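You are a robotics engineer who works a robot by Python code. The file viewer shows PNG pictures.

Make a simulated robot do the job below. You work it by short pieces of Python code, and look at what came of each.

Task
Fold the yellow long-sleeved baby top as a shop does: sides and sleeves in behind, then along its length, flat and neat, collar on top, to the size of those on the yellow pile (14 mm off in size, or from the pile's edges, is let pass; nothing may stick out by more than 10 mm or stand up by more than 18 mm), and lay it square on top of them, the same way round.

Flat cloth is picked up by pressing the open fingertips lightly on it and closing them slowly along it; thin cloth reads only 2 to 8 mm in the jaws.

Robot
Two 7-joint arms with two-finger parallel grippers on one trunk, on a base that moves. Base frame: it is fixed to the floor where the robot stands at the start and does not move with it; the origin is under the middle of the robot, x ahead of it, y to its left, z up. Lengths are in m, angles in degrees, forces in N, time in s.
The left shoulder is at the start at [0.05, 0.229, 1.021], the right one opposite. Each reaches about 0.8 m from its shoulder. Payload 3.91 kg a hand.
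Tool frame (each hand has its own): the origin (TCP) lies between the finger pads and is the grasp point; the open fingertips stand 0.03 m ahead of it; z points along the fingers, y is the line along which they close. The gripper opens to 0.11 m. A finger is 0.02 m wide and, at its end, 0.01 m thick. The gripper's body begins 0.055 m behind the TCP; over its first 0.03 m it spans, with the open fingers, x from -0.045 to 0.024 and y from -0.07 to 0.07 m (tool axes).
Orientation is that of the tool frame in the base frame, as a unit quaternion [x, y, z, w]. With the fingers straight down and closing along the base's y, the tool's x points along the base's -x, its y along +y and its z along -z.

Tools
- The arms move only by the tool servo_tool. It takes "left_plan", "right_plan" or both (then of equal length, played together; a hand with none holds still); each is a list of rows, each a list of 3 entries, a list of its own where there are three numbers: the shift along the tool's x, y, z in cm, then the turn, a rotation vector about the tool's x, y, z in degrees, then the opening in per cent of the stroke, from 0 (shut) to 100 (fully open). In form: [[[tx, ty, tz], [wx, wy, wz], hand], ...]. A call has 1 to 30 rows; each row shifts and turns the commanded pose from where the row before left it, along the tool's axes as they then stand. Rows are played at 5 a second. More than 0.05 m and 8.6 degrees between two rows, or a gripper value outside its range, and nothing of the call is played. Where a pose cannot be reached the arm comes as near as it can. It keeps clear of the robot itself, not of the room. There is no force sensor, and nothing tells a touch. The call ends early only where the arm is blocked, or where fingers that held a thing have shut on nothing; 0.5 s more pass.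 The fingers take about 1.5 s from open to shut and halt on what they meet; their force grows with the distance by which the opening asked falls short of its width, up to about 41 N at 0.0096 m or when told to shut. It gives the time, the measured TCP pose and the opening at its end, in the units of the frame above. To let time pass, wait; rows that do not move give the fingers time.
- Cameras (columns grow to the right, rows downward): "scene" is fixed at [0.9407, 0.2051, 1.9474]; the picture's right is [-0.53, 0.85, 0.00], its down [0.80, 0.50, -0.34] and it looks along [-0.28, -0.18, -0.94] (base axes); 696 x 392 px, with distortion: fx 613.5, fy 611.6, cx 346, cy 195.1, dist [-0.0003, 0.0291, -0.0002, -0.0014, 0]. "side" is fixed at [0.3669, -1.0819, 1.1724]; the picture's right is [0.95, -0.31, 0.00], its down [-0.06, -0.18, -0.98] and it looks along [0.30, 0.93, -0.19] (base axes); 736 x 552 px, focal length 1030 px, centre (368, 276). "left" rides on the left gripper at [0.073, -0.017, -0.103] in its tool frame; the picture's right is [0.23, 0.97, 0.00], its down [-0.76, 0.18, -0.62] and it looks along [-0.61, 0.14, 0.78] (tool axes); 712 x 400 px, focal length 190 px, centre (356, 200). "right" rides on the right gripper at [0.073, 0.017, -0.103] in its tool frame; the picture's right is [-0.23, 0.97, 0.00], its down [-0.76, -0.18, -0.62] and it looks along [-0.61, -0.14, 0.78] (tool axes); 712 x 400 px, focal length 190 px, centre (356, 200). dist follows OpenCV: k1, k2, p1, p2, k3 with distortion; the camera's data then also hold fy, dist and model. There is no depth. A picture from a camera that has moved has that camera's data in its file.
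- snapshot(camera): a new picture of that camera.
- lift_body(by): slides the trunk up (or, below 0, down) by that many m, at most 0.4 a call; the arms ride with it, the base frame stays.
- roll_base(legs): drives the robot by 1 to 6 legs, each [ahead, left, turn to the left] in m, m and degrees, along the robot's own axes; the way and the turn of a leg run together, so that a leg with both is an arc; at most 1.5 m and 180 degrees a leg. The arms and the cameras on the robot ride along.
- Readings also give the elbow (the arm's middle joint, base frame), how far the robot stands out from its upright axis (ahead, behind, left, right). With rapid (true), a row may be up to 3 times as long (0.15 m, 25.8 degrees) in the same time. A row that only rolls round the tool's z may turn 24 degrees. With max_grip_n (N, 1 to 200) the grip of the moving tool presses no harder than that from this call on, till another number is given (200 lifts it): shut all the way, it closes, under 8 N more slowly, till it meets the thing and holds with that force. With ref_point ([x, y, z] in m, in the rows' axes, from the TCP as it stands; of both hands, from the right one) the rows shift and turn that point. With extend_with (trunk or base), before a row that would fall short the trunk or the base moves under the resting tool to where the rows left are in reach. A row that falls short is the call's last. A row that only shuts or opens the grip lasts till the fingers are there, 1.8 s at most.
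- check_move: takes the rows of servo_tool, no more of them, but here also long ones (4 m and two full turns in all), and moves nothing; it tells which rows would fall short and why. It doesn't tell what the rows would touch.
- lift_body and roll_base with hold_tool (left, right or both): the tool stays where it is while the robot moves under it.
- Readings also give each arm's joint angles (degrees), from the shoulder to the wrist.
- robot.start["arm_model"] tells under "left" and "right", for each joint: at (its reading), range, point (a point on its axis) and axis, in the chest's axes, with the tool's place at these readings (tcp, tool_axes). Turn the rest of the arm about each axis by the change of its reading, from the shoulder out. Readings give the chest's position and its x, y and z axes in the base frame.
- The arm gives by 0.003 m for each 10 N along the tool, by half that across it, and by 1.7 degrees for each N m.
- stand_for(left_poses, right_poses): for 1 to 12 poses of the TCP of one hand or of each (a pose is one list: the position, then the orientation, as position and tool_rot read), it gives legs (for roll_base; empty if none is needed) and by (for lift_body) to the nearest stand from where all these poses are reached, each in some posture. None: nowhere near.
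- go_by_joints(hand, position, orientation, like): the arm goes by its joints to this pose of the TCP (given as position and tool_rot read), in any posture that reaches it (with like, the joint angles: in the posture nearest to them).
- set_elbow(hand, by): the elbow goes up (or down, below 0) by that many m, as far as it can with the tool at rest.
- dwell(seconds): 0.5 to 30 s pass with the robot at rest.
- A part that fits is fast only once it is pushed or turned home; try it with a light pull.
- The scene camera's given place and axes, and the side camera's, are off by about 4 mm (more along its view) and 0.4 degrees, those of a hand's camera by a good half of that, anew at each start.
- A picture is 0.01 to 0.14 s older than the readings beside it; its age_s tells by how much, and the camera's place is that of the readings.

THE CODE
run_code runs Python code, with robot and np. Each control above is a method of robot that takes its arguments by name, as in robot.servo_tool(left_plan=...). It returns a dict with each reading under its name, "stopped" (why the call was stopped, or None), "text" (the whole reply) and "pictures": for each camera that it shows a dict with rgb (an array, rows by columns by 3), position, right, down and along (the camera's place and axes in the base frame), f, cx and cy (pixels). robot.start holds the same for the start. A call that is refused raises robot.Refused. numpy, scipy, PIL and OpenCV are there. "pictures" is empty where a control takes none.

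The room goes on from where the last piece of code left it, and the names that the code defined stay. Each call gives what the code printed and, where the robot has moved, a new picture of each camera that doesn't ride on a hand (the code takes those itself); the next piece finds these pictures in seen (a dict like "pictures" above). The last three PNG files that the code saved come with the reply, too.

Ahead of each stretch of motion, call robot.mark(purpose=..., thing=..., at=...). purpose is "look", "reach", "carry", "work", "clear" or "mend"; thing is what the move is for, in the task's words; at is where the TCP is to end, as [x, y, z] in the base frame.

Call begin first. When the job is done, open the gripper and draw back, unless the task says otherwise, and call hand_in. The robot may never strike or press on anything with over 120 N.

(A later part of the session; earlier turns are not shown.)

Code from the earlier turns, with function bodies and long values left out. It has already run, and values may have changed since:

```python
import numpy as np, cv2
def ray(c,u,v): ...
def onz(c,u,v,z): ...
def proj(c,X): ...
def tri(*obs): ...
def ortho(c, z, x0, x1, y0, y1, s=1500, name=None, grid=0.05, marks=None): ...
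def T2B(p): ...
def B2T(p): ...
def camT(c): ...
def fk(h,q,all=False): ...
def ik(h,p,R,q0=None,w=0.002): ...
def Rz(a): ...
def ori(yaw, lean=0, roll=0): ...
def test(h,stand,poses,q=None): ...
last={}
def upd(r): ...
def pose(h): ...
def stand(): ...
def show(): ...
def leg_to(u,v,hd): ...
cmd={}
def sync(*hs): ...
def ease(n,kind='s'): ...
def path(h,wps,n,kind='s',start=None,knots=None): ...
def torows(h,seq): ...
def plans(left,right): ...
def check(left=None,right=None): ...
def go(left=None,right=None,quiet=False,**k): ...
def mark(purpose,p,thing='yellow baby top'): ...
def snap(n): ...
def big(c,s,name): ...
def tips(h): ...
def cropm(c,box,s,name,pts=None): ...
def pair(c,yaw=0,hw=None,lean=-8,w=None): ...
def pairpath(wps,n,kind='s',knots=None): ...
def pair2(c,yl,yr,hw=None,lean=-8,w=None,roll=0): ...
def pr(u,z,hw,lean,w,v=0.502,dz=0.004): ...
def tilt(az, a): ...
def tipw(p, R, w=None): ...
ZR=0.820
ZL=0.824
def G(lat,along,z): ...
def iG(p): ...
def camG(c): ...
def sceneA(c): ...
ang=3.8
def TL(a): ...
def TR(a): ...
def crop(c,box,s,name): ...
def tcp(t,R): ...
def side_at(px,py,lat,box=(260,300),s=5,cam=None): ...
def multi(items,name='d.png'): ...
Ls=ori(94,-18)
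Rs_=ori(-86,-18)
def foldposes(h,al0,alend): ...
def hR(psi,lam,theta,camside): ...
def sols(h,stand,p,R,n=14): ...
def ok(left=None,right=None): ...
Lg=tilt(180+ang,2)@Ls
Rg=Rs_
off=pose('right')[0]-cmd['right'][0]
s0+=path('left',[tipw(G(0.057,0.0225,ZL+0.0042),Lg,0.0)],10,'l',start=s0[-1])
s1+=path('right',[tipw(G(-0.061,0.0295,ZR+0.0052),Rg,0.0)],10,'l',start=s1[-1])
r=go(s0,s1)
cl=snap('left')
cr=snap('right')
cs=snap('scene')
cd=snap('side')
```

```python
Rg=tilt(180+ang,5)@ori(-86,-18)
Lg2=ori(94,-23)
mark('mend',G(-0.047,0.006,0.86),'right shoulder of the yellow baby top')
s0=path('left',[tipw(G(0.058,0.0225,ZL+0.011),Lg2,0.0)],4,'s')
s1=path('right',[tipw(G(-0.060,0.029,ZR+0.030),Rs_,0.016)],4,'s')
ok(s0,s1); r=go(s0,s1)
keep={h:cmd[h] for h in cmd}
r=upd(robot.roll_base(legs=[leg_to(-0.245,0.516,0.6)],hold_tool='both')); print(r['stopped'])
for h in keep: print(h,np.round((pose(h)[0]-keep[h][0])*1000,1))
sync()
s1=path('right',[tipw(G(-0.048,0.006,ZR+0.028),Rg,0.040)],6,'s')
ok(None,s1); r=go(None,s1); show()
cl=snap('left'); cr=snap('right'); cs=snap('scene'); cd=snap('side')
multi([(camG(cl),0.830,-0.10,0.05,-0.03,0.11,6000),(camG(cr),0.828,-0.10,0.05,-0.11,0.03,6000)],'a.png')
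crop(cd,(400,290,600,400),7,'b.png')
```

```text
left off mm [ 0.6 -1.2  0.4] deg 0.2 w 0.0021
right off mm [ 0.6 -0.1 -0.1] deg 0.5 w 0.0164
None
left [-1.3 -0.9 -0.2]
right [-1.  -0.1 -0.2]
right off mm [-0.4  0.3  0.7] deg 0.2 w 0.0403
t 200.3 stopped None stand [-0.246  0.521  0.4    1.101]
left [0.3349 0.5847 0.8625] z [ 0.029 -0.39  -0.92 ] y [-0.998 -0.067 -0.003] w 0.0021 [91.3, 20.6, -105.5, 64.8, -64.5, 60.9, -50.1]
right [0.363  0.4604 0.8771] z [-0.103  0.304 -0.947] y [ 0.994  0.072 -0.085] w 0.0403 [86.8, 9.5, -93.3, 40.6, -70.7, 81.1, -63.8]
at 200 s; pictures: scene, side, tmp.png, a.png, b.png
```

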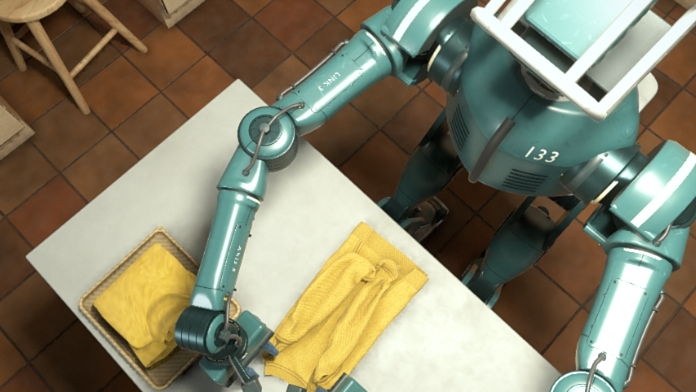

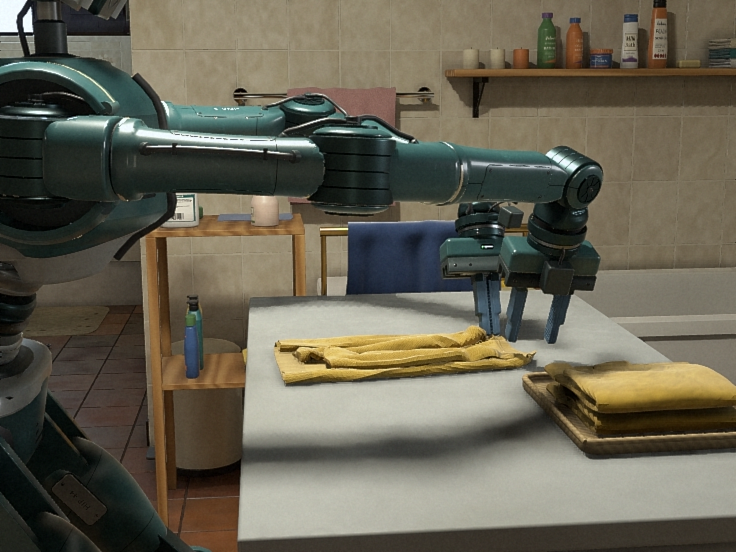

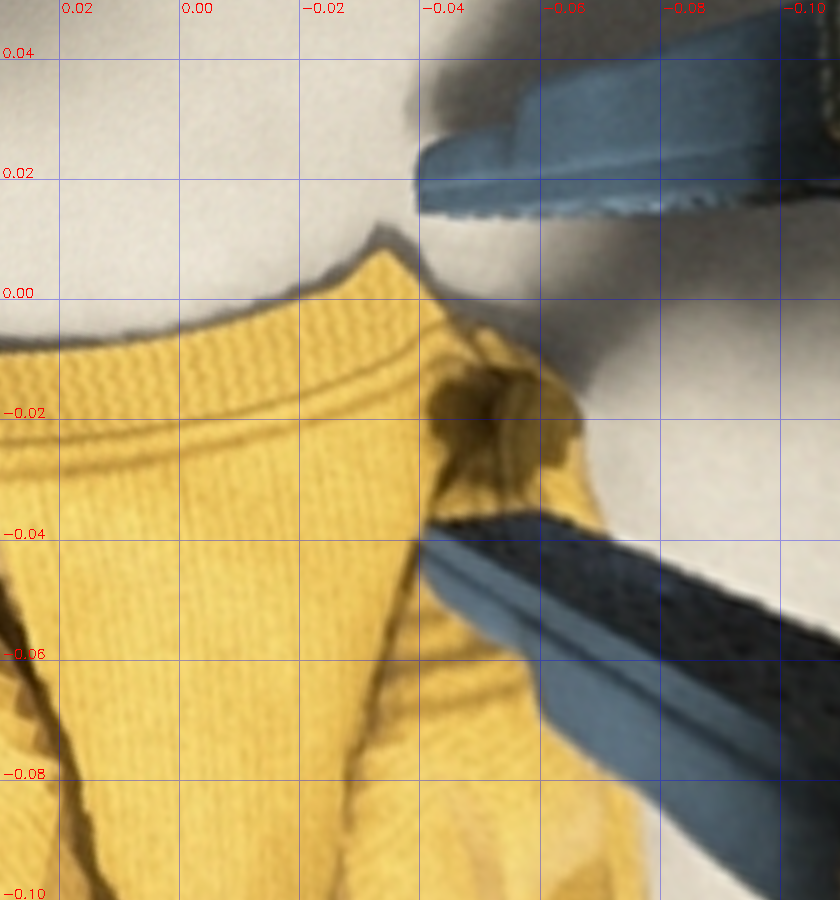

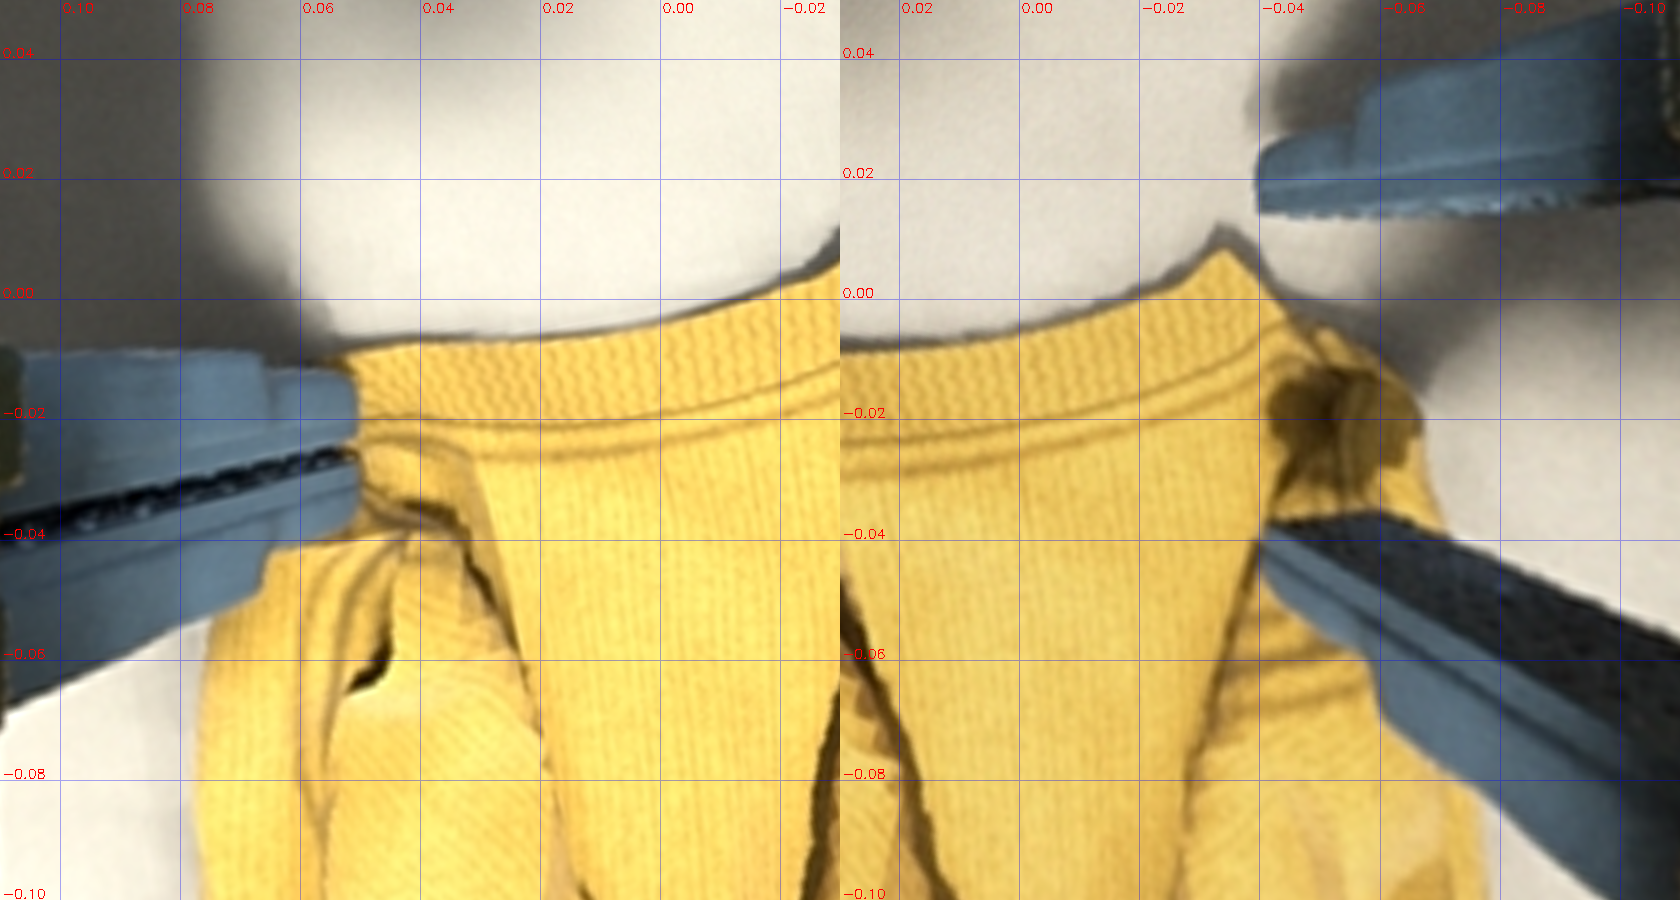

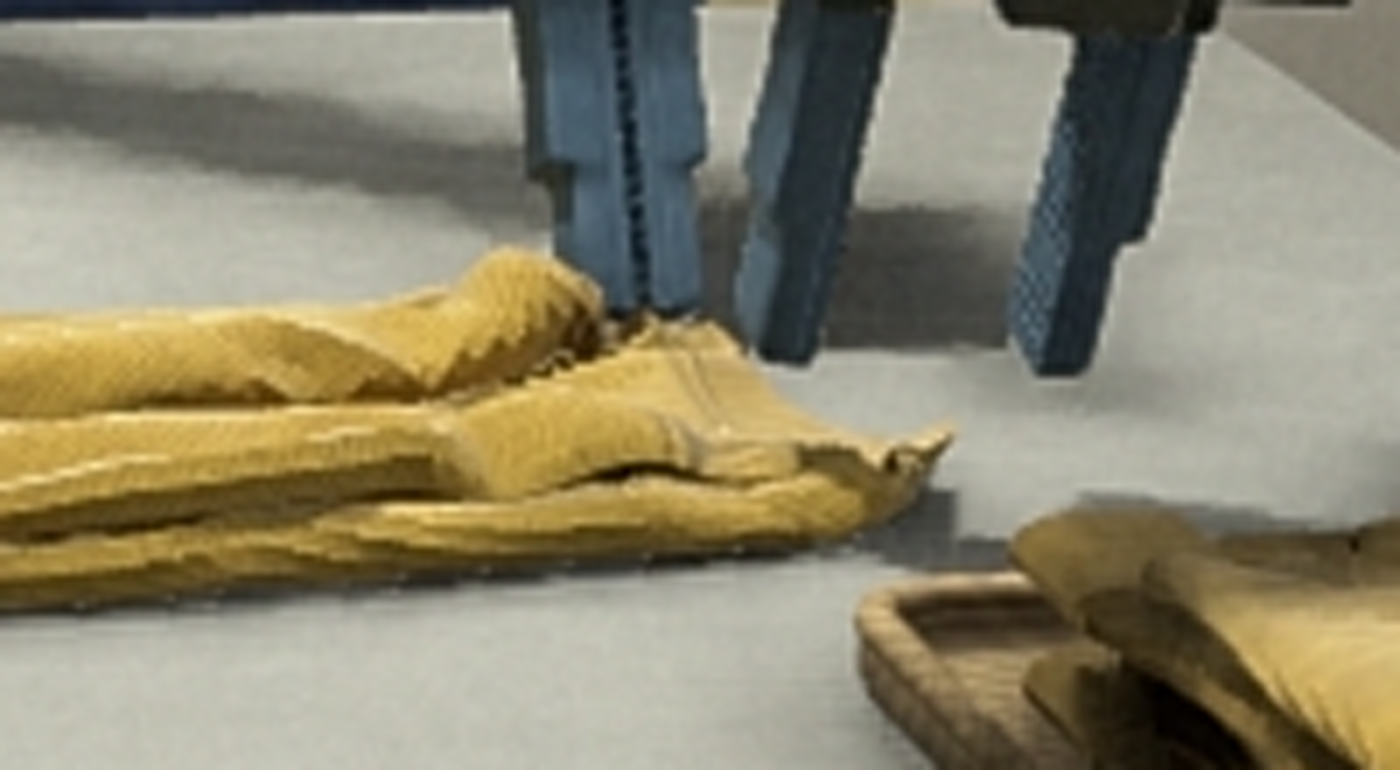

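```python
Ra=tilt(180+ang,6.5)@ori(-86,-17); Rb=tilt(180+ang,11)@ori(-86,-17)
s1=path('right',[tipw(G(-0.048,0.009,ZR+0.0045),Ra,0.042)],5,'s')
s1+=path('right',[tipw(G(-0.048,0.0285,ZR+0.0055),Rb,0.0)],11,'l',start=s1[-1])
ok(None,s1)
mark('reach',s1[-1][0],'right shoulder of the yellow baby top')
r=go(None,s1); show()
cl=snap('left'); cr=snap('right'); cs=snap('scene'); cd=snap('side')
multi([(camG(cl),0.830,-0.10,0.05,-0.03,0.11,6000),(camG(cr),0.828,-0.10,0.05,-0.11,0.03,6000)],'a.png')
crop(cd,(400,290,600,400),7,'b.png'); big(cr,2,'c.png')
```

```text
right off mm [ 0.4 -0.1  1.1] deg 0.1 w 0.0032
t 203.7 stopped None stand [-0.246  0.521  0.4    1.101]
left [0.3349 0.5847 0.8625] z [ 0.029 -0.39  -0.92 ] y [-0.998 -0.067 -0.003] w 0.0021 [91.3, 20.6, -105.5, 64.8, -64.5, 60.9, -50.1]
right [0.3443 0.4593 0.8548] z [-0.201  0.28  -0.939] y [ 0.979  0.069 -0.189] w 0.0032 [84.5, 8.3, -93.8, 38.7, -69.6, 84.9, -63.4]
at 204 s; pictures: scene, side, a.png, b.png, c.png
```

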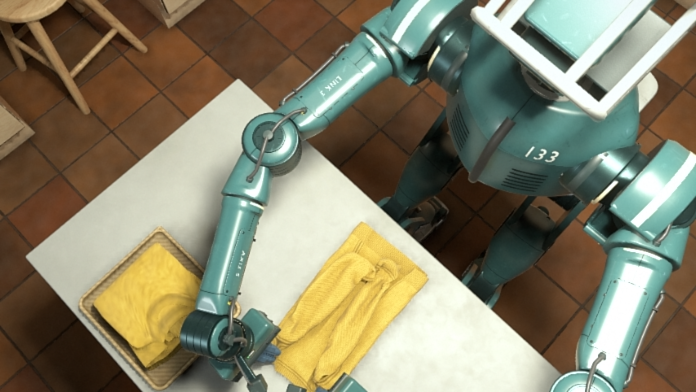

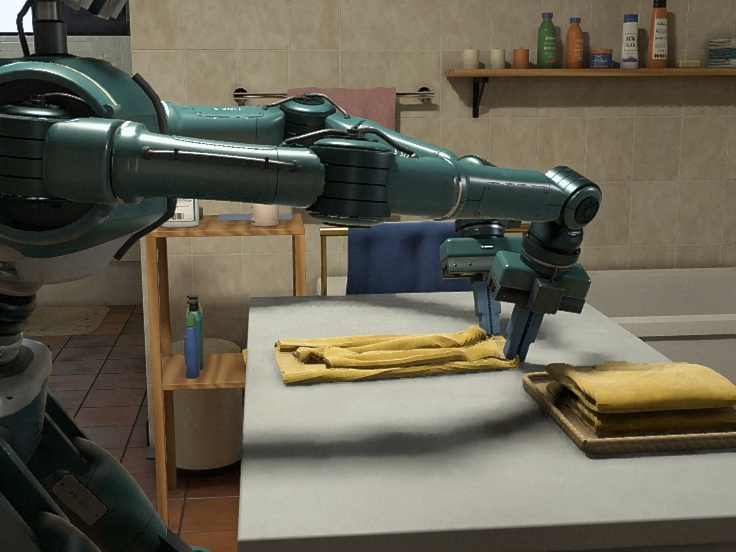

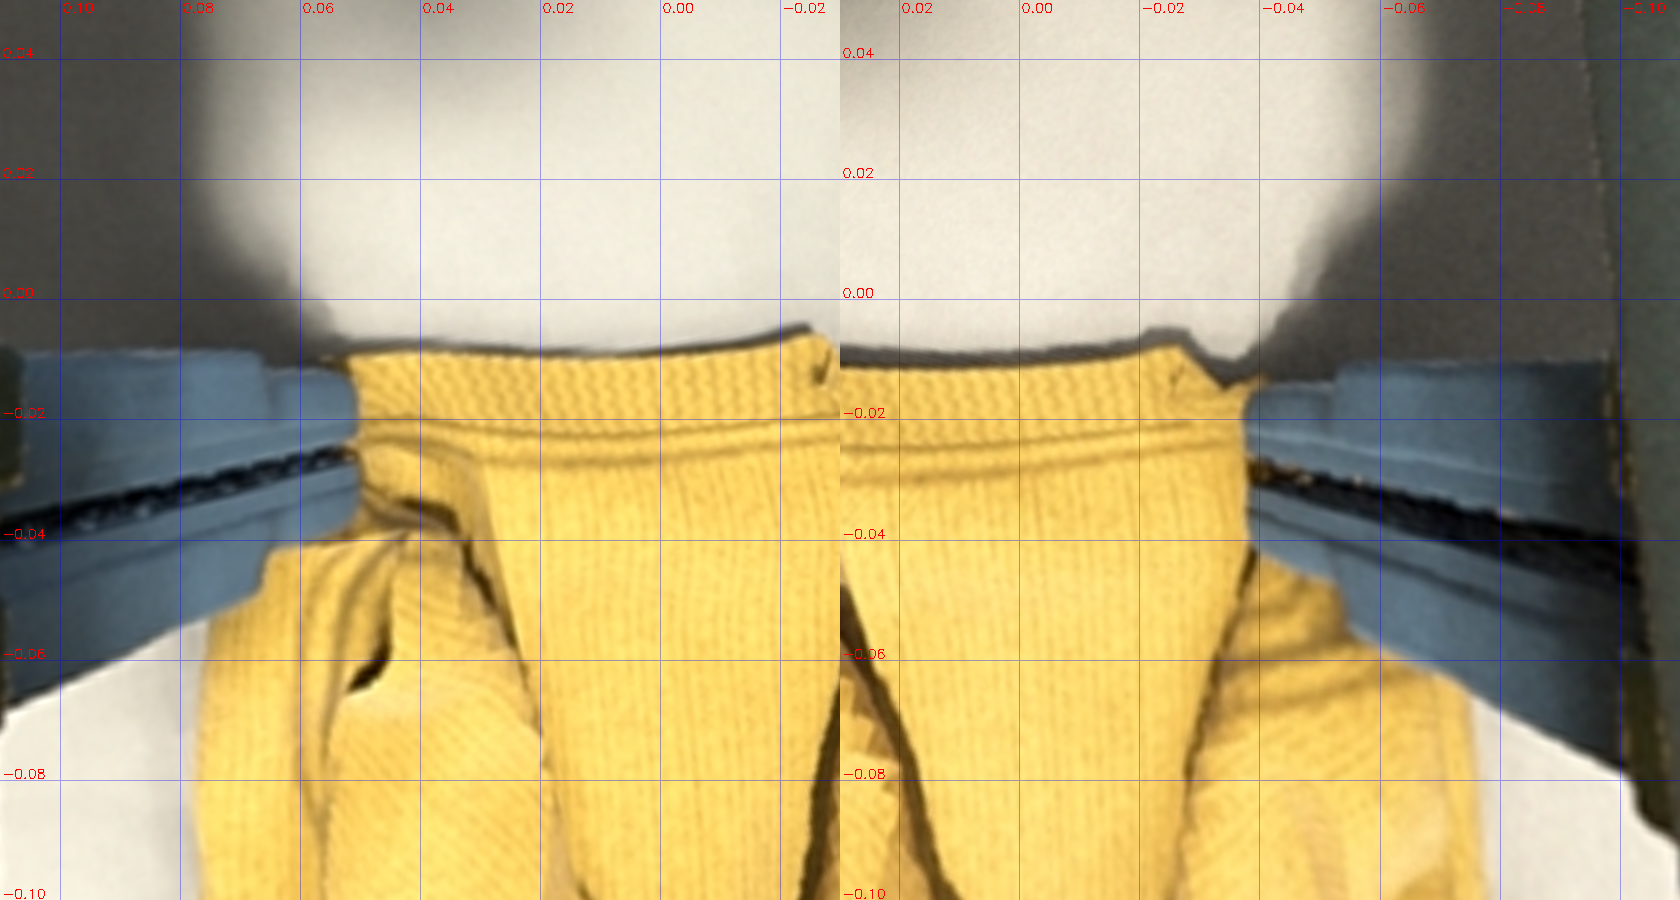

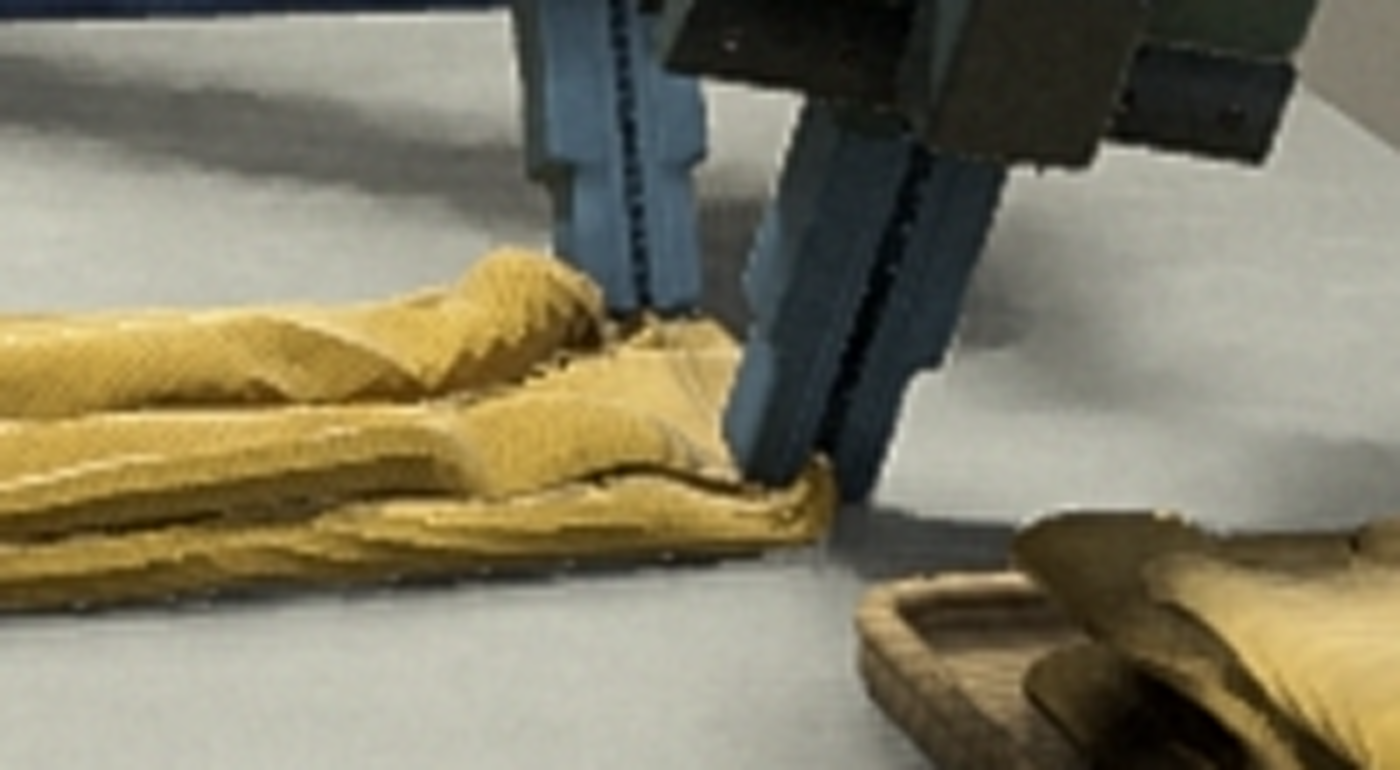

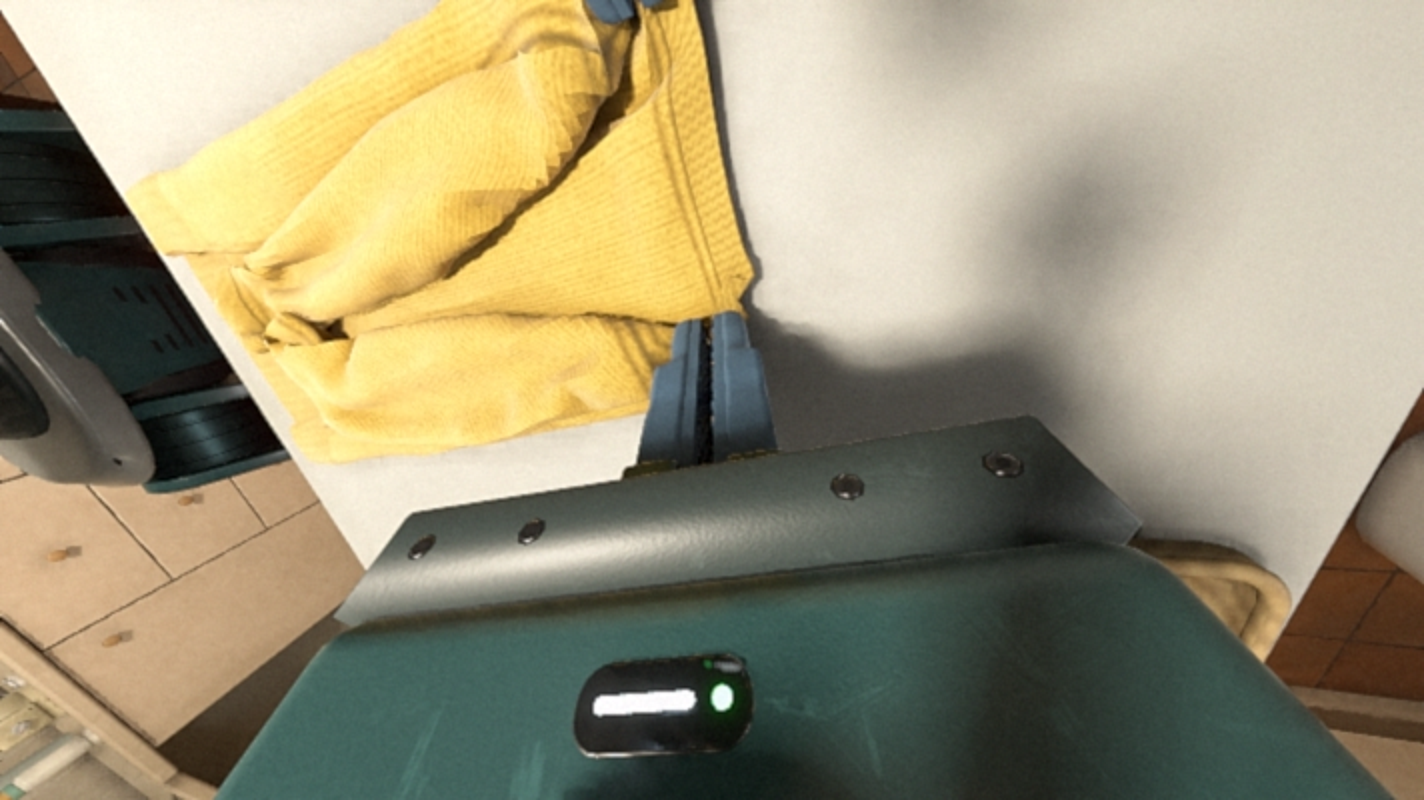

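```python
LF=ori(94,-21); RF=ori(-86,-20)
def fw(h,al,z,t,lat=None,w=0.0):
    return tipw(G((0.051 if h=='left' else -0.055) if lat is None else lat,al+(0 if h=='left' else 0.002),(ZL if h=='left' else ZR)+z),tilt(ang,t)@(LF if h=='left' else RF),w)
s0=path('left',[fw('left',0.033,0.034,-3,0.055),fw('left',0.066,0.068,-2,0.052),fw('left',0.112,0.106,4),fw('left',0.158,0.126,15)],16,'s',knots=[0.18,0.45,0.75,1])
s1=path('right',[fw('right',0.036,0.034,-7,-0.051),fw('right',0.068,0.068,-3,-0.054),fw('right',0.113,0.106,4),fw('right',0.158,0.126,15)],16,'s',knots=[0.18,0.45,0.75,1])
ok(s0,s1)
mark('work',s1[-1][0],'collar half of the yellow baby top')
r=go(s0,s1); show()
cl=snap('left'); cr=snap('right'); cs=snap('scene'); cd=snap('side')
crop(cd,(260,200,560,420),5,'a.png'); big(cl,2,'b.png'); big(cr,2,'c.png')
```

```text
left off mm [-0.5  0.2  0.1] deg 0.2 w 0.0021
right off mm [-0.4  0.3  0.6] deg 0.4 w 0.0032
t 207.3 stopped None stand [-0.246  0.521  0.4    1.101]
left [0.1936 0.5684 0.9771] z [ 0.265 -0.344 -0.901] y [-0.964 -0.066 -0.258] w 0.0021 [115.2, 34.7, -109.6, 115.1, -84.7, 54.0, -9.7]
right [0.2001 0.4416 0.9738] z [ 0.221  0.36  -0.906] y [0.964 0.062 0.26 ] w 0.0032 [99.7, 43.5, -92.8, 115.1, -88.1, 66.2, -23.2]
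at 207 s; pictures: scene, side, a.png, b.png, c.png
```

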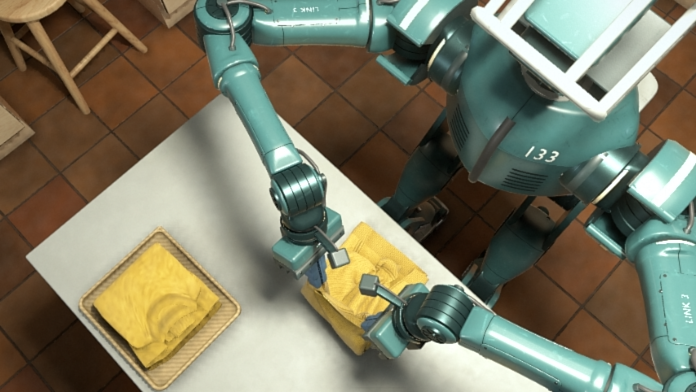

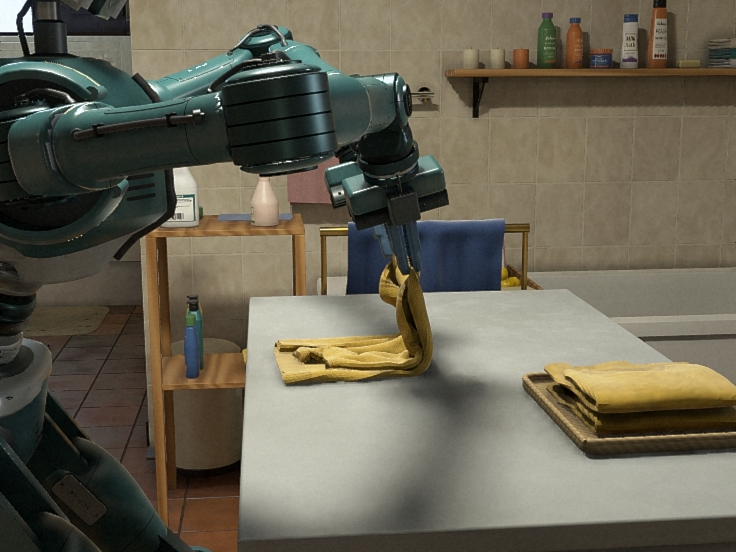

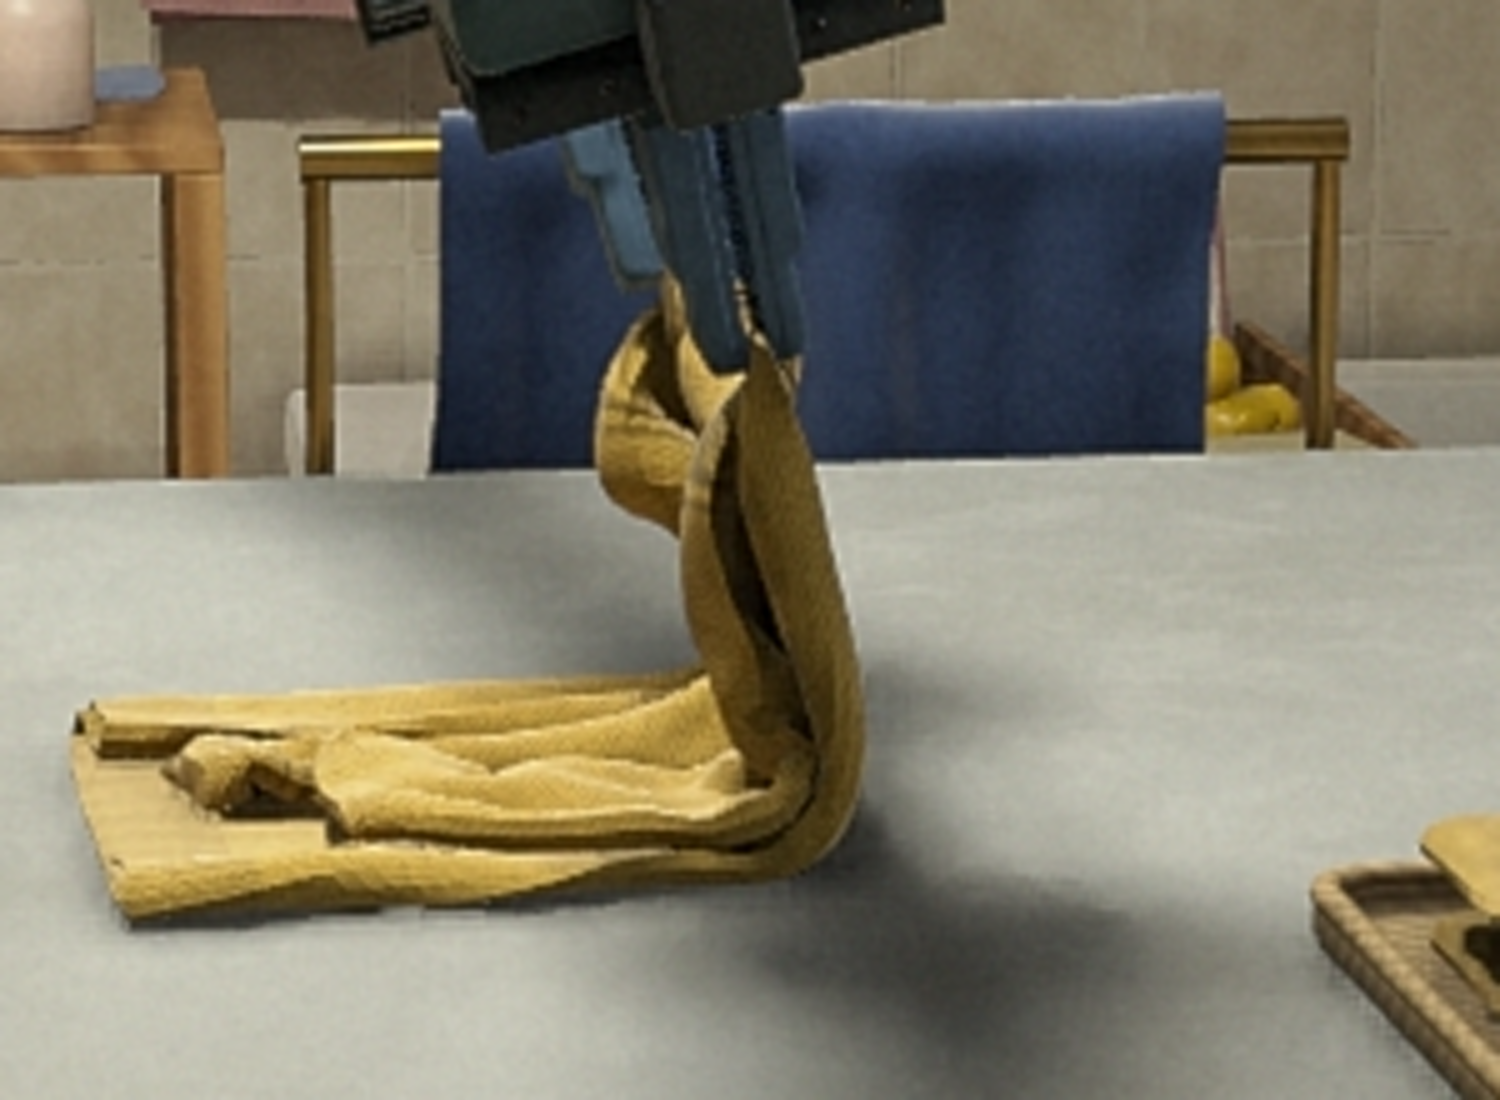

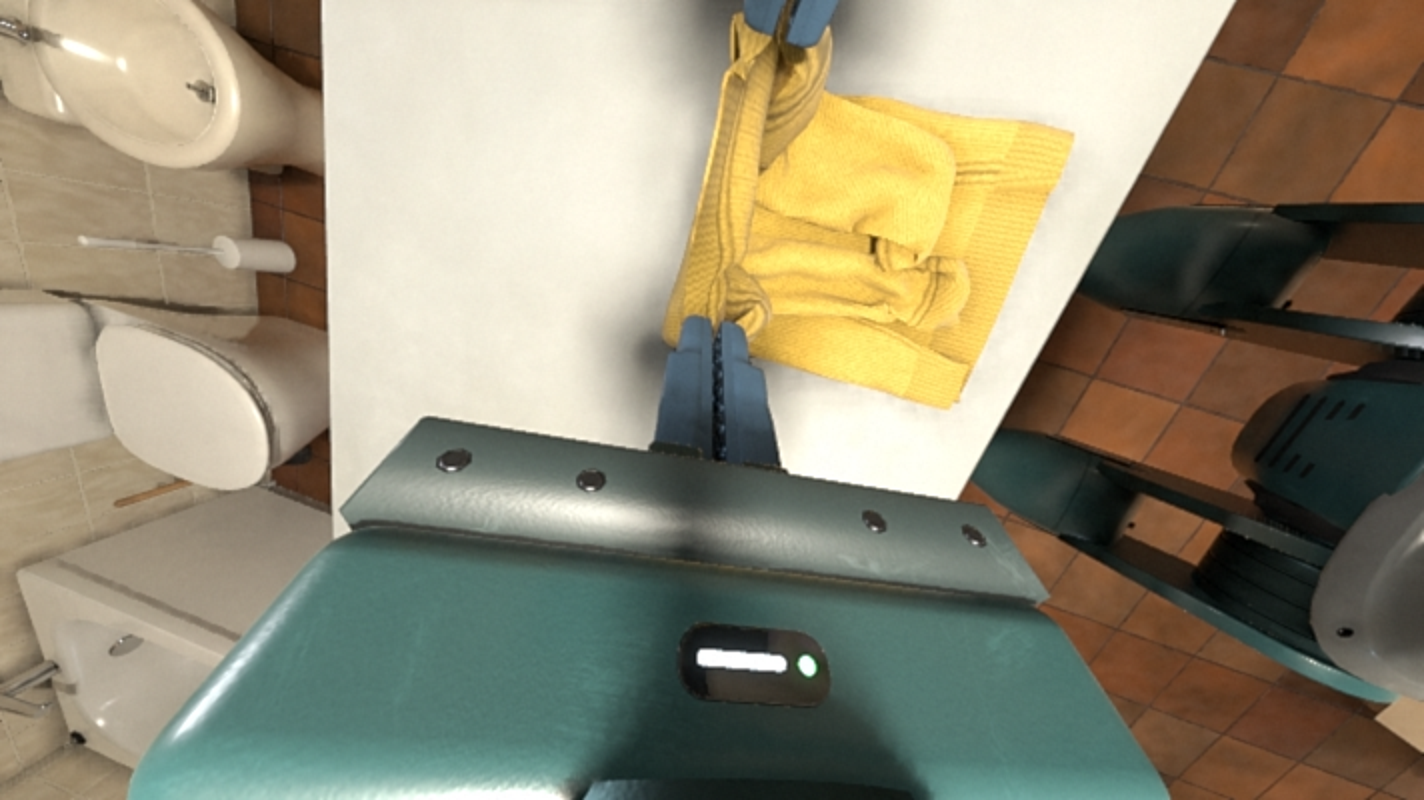

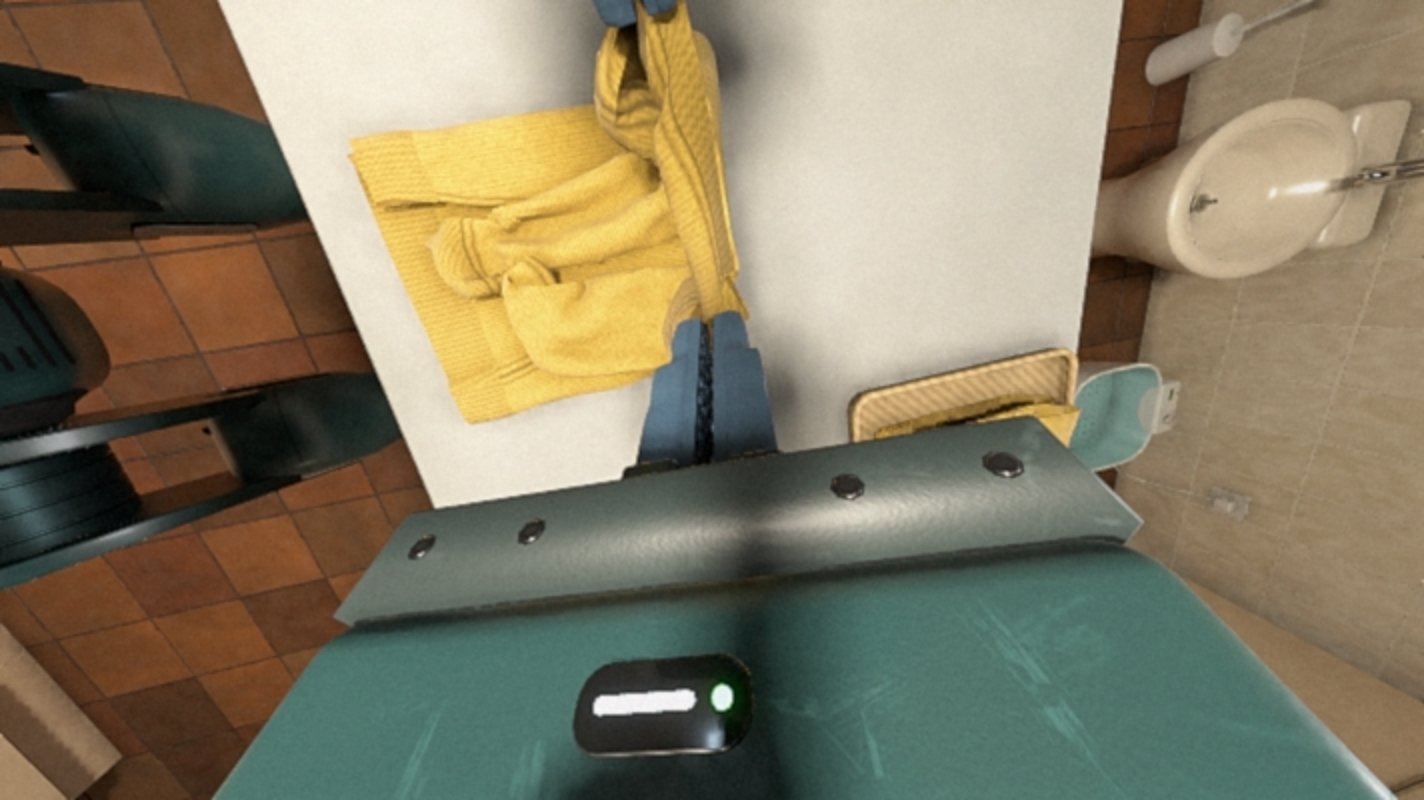

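```python
for stn in((-0.47,0.45,0,1.10),(-0.48,0.34,0,1.10),(-0.48,0.34,10,1.10)):
    print(stn)
    for h in('left','right'):
        P=[fw(h,0.205,0.118,28),fw(h,0.25,0.092,40),fw(h,0.297,0.042,50)]
        q=test(h,stand(),[(p[0],p[1]) for p in P[:1]],np.array(last[h+'_joint angles']))
        q=test(h,stn,[(p[0],p[1]) for p in P],q)
```

```text
(-0.47, 0.45, 0, 1.1)
left [0.141 0.565 0.967] [ 114.   36. -109.  133. -112.   58.   15.] err 0.0000 0.0 elb [0.29 0.39 0.1 ]
left [0.141 0.565 0.967] [ 101.   35. -102.   85.  -91.   52.  -39.] err 0.0000 0.0 elb [0.31 0.39 0.04]
left [0.092 0.561 0.937] [  94.   43. -101.  106. -122.   48.  -16.] err 0.0000 0.0 elb [0.29 0.43 0.01]
left [0.041 0.558 0.884] [  80.   47.  -99.  119. -156.   53.    1.] err 0.0000 0.0 elb [ 0.27  0.44 -0.04]
right [0.148 0.438 0.963] [  98.   50.  -93.  134. -110.   64.   -8.] err 0.0000 0.0 elb [ 0.26 -0.45  0.03]
right [0.148 0.438 0.963] [ 92.  20. -89.  74. -97.  59. -42.] err 0.0000 0.0 elb [ 0.35 -0.32  0.01]
right [0.098 0.435 0.934] [  85.   29.  -89.   97. -124.   55.  -23.] err 0.0000 0.0 elb [ 0.33 -0.36 -0.02]
right [0.047 0.431 0.88 ] [  73.   33.  -90.  111. -154.   56.   -8.] err 0.0000 0.0 elb [ 0.31 -0.38 -0.08]
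(-0.48, 0.34, 0, 1.1)
left [0.141 0.565 0.967] [ 114.   36. -109.  133. -112.   58.   15.] err 0.0000 0.0 elb [0.29 0.39 0.1 ]
left [0.141 0.565 0.967] [ 98.  47. -98.  82. -84.  54. -57.] err 0.0000 0.0 elb [0.28 0.44 0.03]
left [0.092 0.561 0.937] [  93.   58.  -98.  104. -110.   43.  -38.] err 0.0000 0.0 elb [0.23 0.48 0.01]
left [0.041 0.558 0.884] [  76.   65.  -94.  118. -146.   38.  -17.] err 0.0000 0.0 elb [ 0.19  0.5  -0.04]
right [0.148 0.438 0.963] [  98.   50.  -93.  134. -110.   64.   -8.] err 0.0000 0.0 elb [ 0.26 -0.45  0.03]
right [0.148 0.438 0.963] [ 91.  -0. -88.  54. -99.  60. -42.] err 0.0000 0.0 elb [ 0.36 -0.21  0.01]
right [0.098 0.435 0.934] [  87.    9.  -91.   81. -125.   56.  -18.] err 0.0000 0.0 elb [ 0.36 -0.26 -0.02]
right [0.047 0.431 0.88 ] [  77.   13.  -95.   96. -153.   59.   -2.] err 0.0000 0.0 elb [ 0.35 -0.28 -0.07]
(-0.48, 0.34, 10, 1.1)
left [0.141 0.565 0.967] [ 114.   36. -109.  133. -112.   58.   15.] err 0.0000 0.0 elb [0.29 0.39 0.1 ]
left [0.141 0.565 0.967] [ 93.  29. -92.  68. -83.  57. -63.] err 0.0000 0.0 elb [0.33 0.36 0.02]
left [0.092 0.561 0.937] [  88.   42.  -93.   94. -106.   44.  -45.] err 0.0000 0.0 elb [ 0.29  0.42 -0.01]
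left [0.041 0.558 0.884] [  73.   50.  -87.  109. -139.   39.  -28.] err 0.0000 0.0 elb [ 0.26  0.45 -0.06]
right [0.148 0.438 0.963] [  98.   50.  -93.  134. -110.   64.   -8.] err 0.0000 0.0 elb [ 0.26 -0.45  0.03]
right [0.148 0.438 0.963] [  93.   17.  -91.   71. -102.   60.  -31.] err 0.0000 0.0 elb [ 0.35 -0.3   0.01]
right [0.098 0.435 0.934] [  88.   23.  -93.   93. -128.   59.  -10.] err 0.0000 0.0 elb [ 0.34 -0.33 -0.01]
right [0.047 0.431 0.88 ] [  79.   25.  -96.  106. -155.   64.    5.] err 0.0000 0.0 elb [ 0.33 -0.34 -0.06]
at 207 s; pictures: none, as the robot has not moved
```

```python
s0=path('left',[fw('left',0.203,0.118,28)],5,'s'); s1=path('right',[fw('right',0.203,0.118,28)],5,'s')
ok(s0,s1)
mark('work',fw('right',0.295,0.044,50)[0],'collar half of the yellow baby top')
r=go(s0,s1)
keep={h:cmd[h] for h in cmd}
r=upd(robot.roll_base(legs=[leg_to(-0.48,0.34,0.0)],hold_tool='both')); print(r['stopped'])
for h in keep: print(h,np.round((pose(h)[0]-keep[h][0])*1000,1))
sync()
s0=path('left',[fw('left',0.250,0.092,40),fw('left',0.293,0.050,50)],10,'s'); s1=path('right',[fw('right',0.250,0.092,40),fw('right',0.290,0.050,50)],10,'s')
ok(s0,s1); r=go(s0,s1); show()
cl=snap('left'); cr=snap('right'); cs=snap('scene'); cd=snap('side')
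crop(cd,(200,260,500,420),5,'a.png')
ortho(camG(sceneA(cs)),0.84,-0.40,-0.08,-0.16,0.16,3000,'b.png',grid=0.02); big(cr,2,'c.png')
```

```text
left off mm [-0.8 -0.4  0.1] deg 0.4 w 0.0021
right off mm [-0.9 -0.1  0.1] deg 0.3 w 0.0032
None
left [-1.4 -1.5 -0.3]
right [-2.5 -0.7 -0.3]
left off mm [-0.5  0.3  0.3] deg 0.2 w 0.002
right off mm [-0.7 -0.1 -0.1] deg 0.1 w 0.0032
t 217.8 stopped None stand [-0.482  0.343 -0.3    1.101]
left [0.0447 0.5586 0.8923] z [ 0.738 -0.313 -0.598] y [-0.642 -0.048 -0.765] w 0.002 [94.5, 63.7, -114.2, 117.8, -148.7, 33.5, -6.5]
right [0.0538 0.4316 0.888 ] z [ 0.695  0.39  -0.605] y [0.641 0.046 0.766] w 0.0032 [86.1, 11.3, -103.4, 95.2, -148.9, 54.3, 5.5]
at 219 s; pictures: scene, side, a.png, b.png, c.png
```

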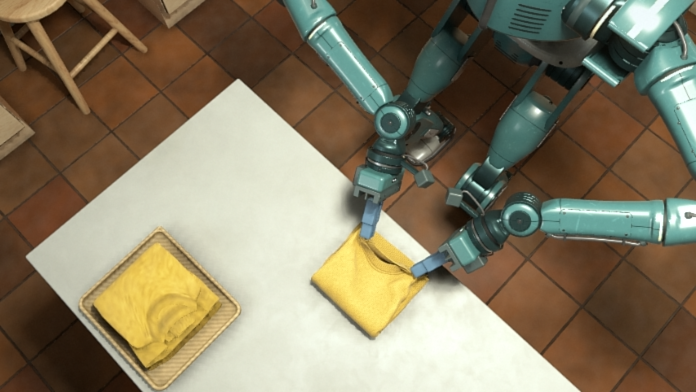

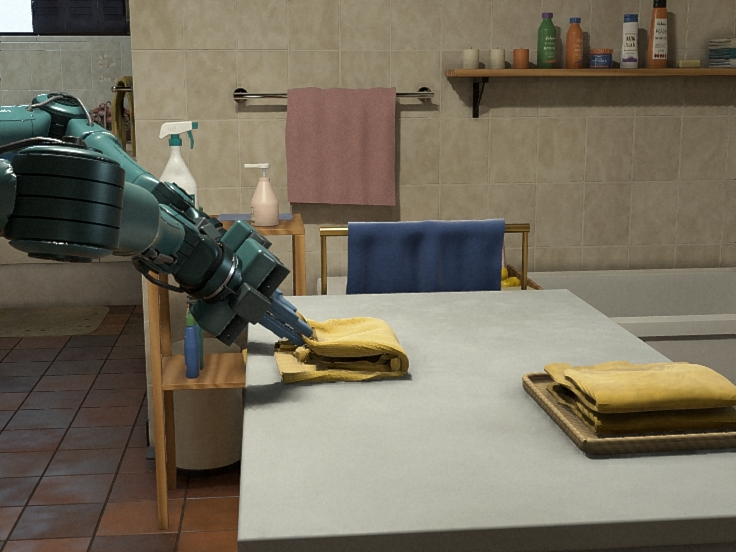

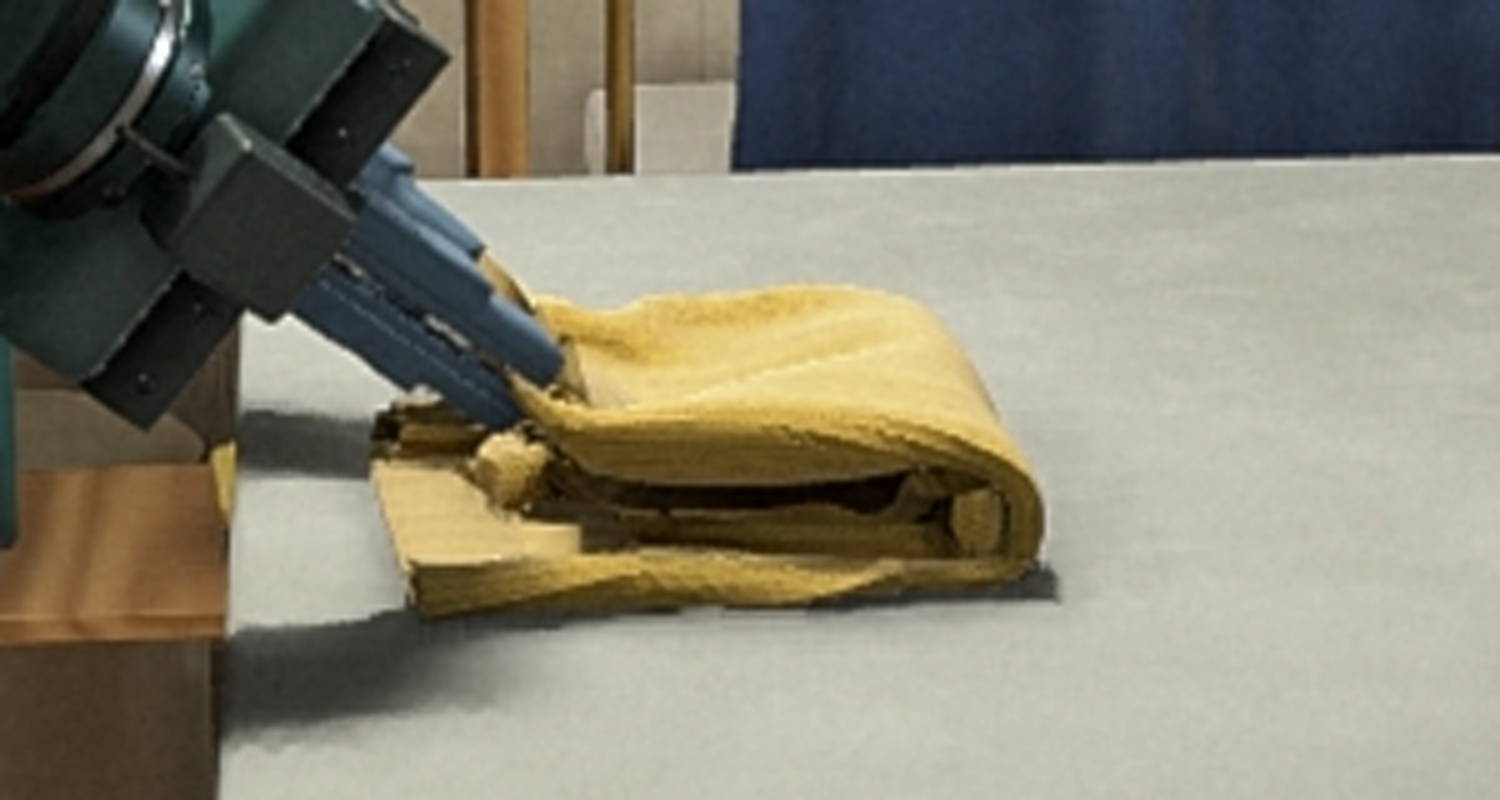

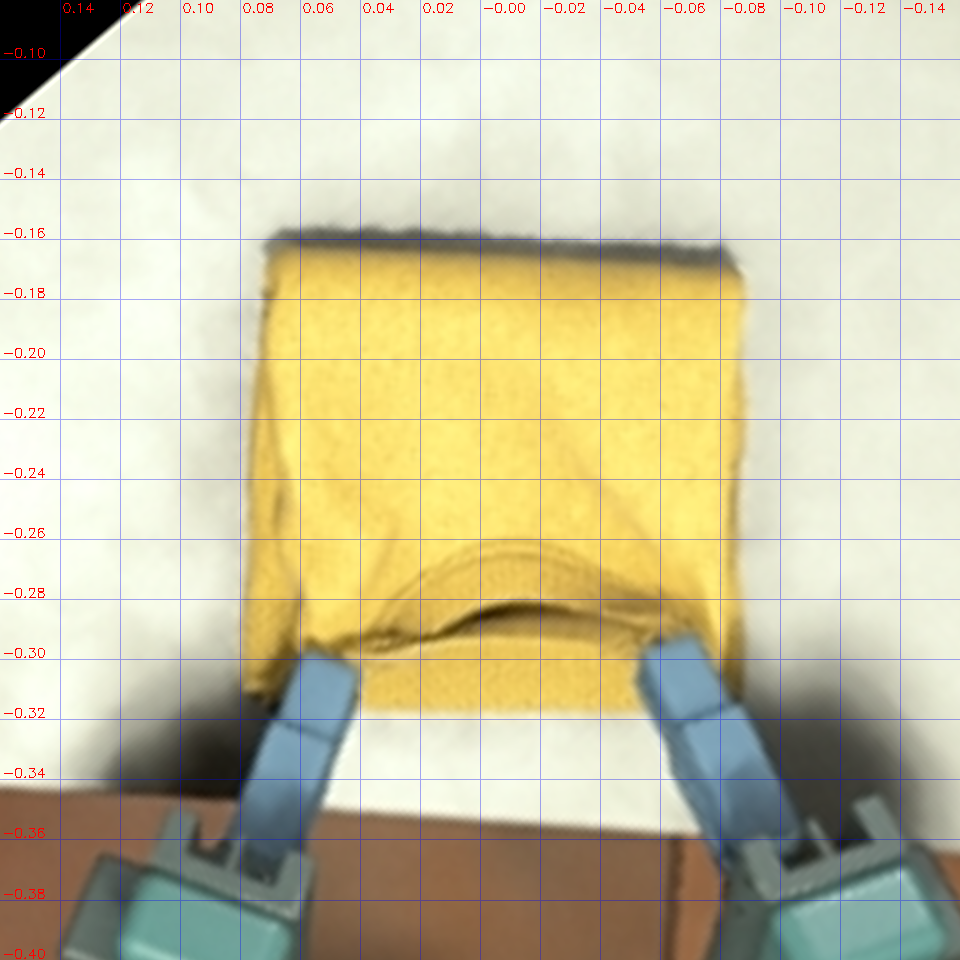

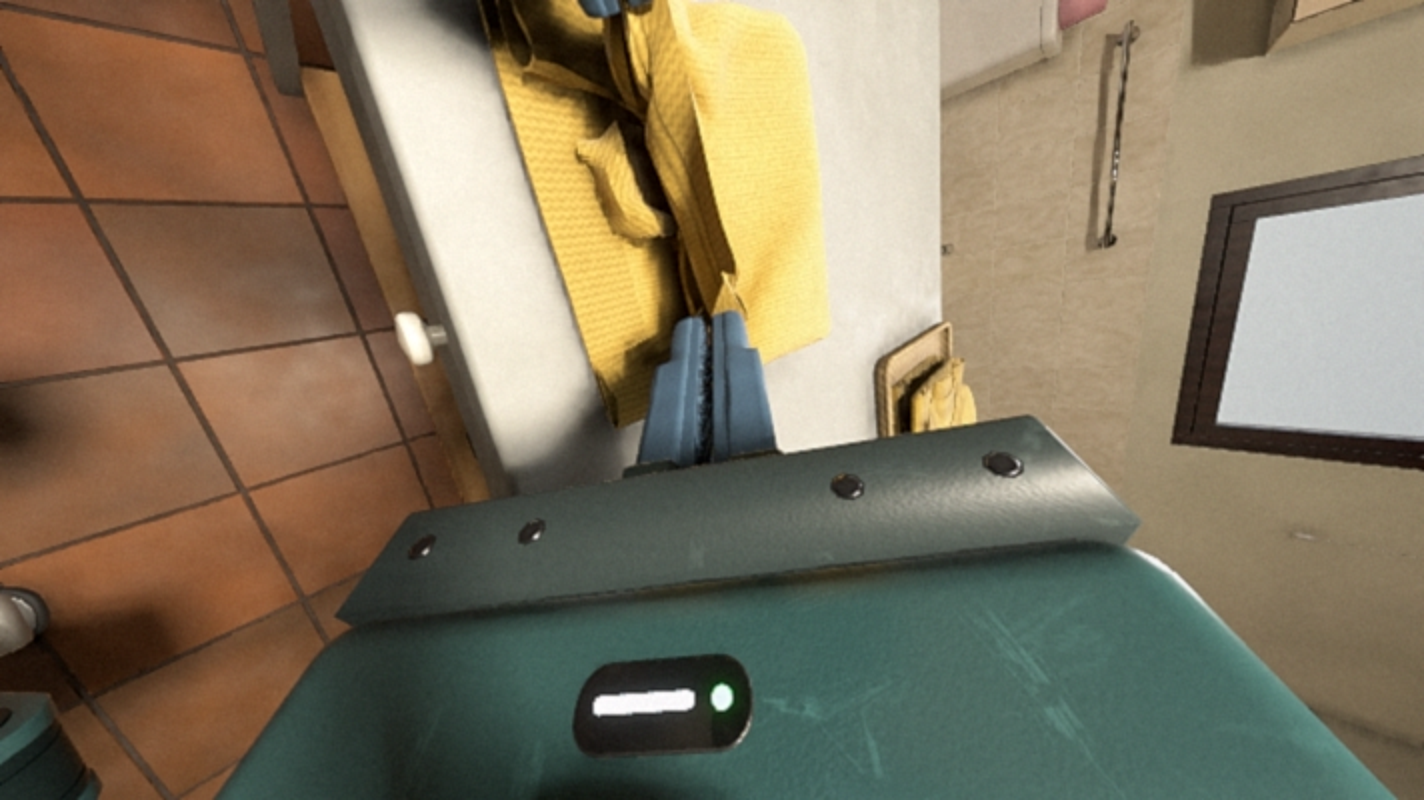

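```python
big(cl,2,'a.png')
ortho(sceneA(cs),0.868,0.29,0.57,0.11,0.41,3400,'b.png',grid=0.02)
crop(cd,(500,330,736,470),6,'c.png')
```

```text
at 219 s; pictures: a.png, b.png, c.png
```

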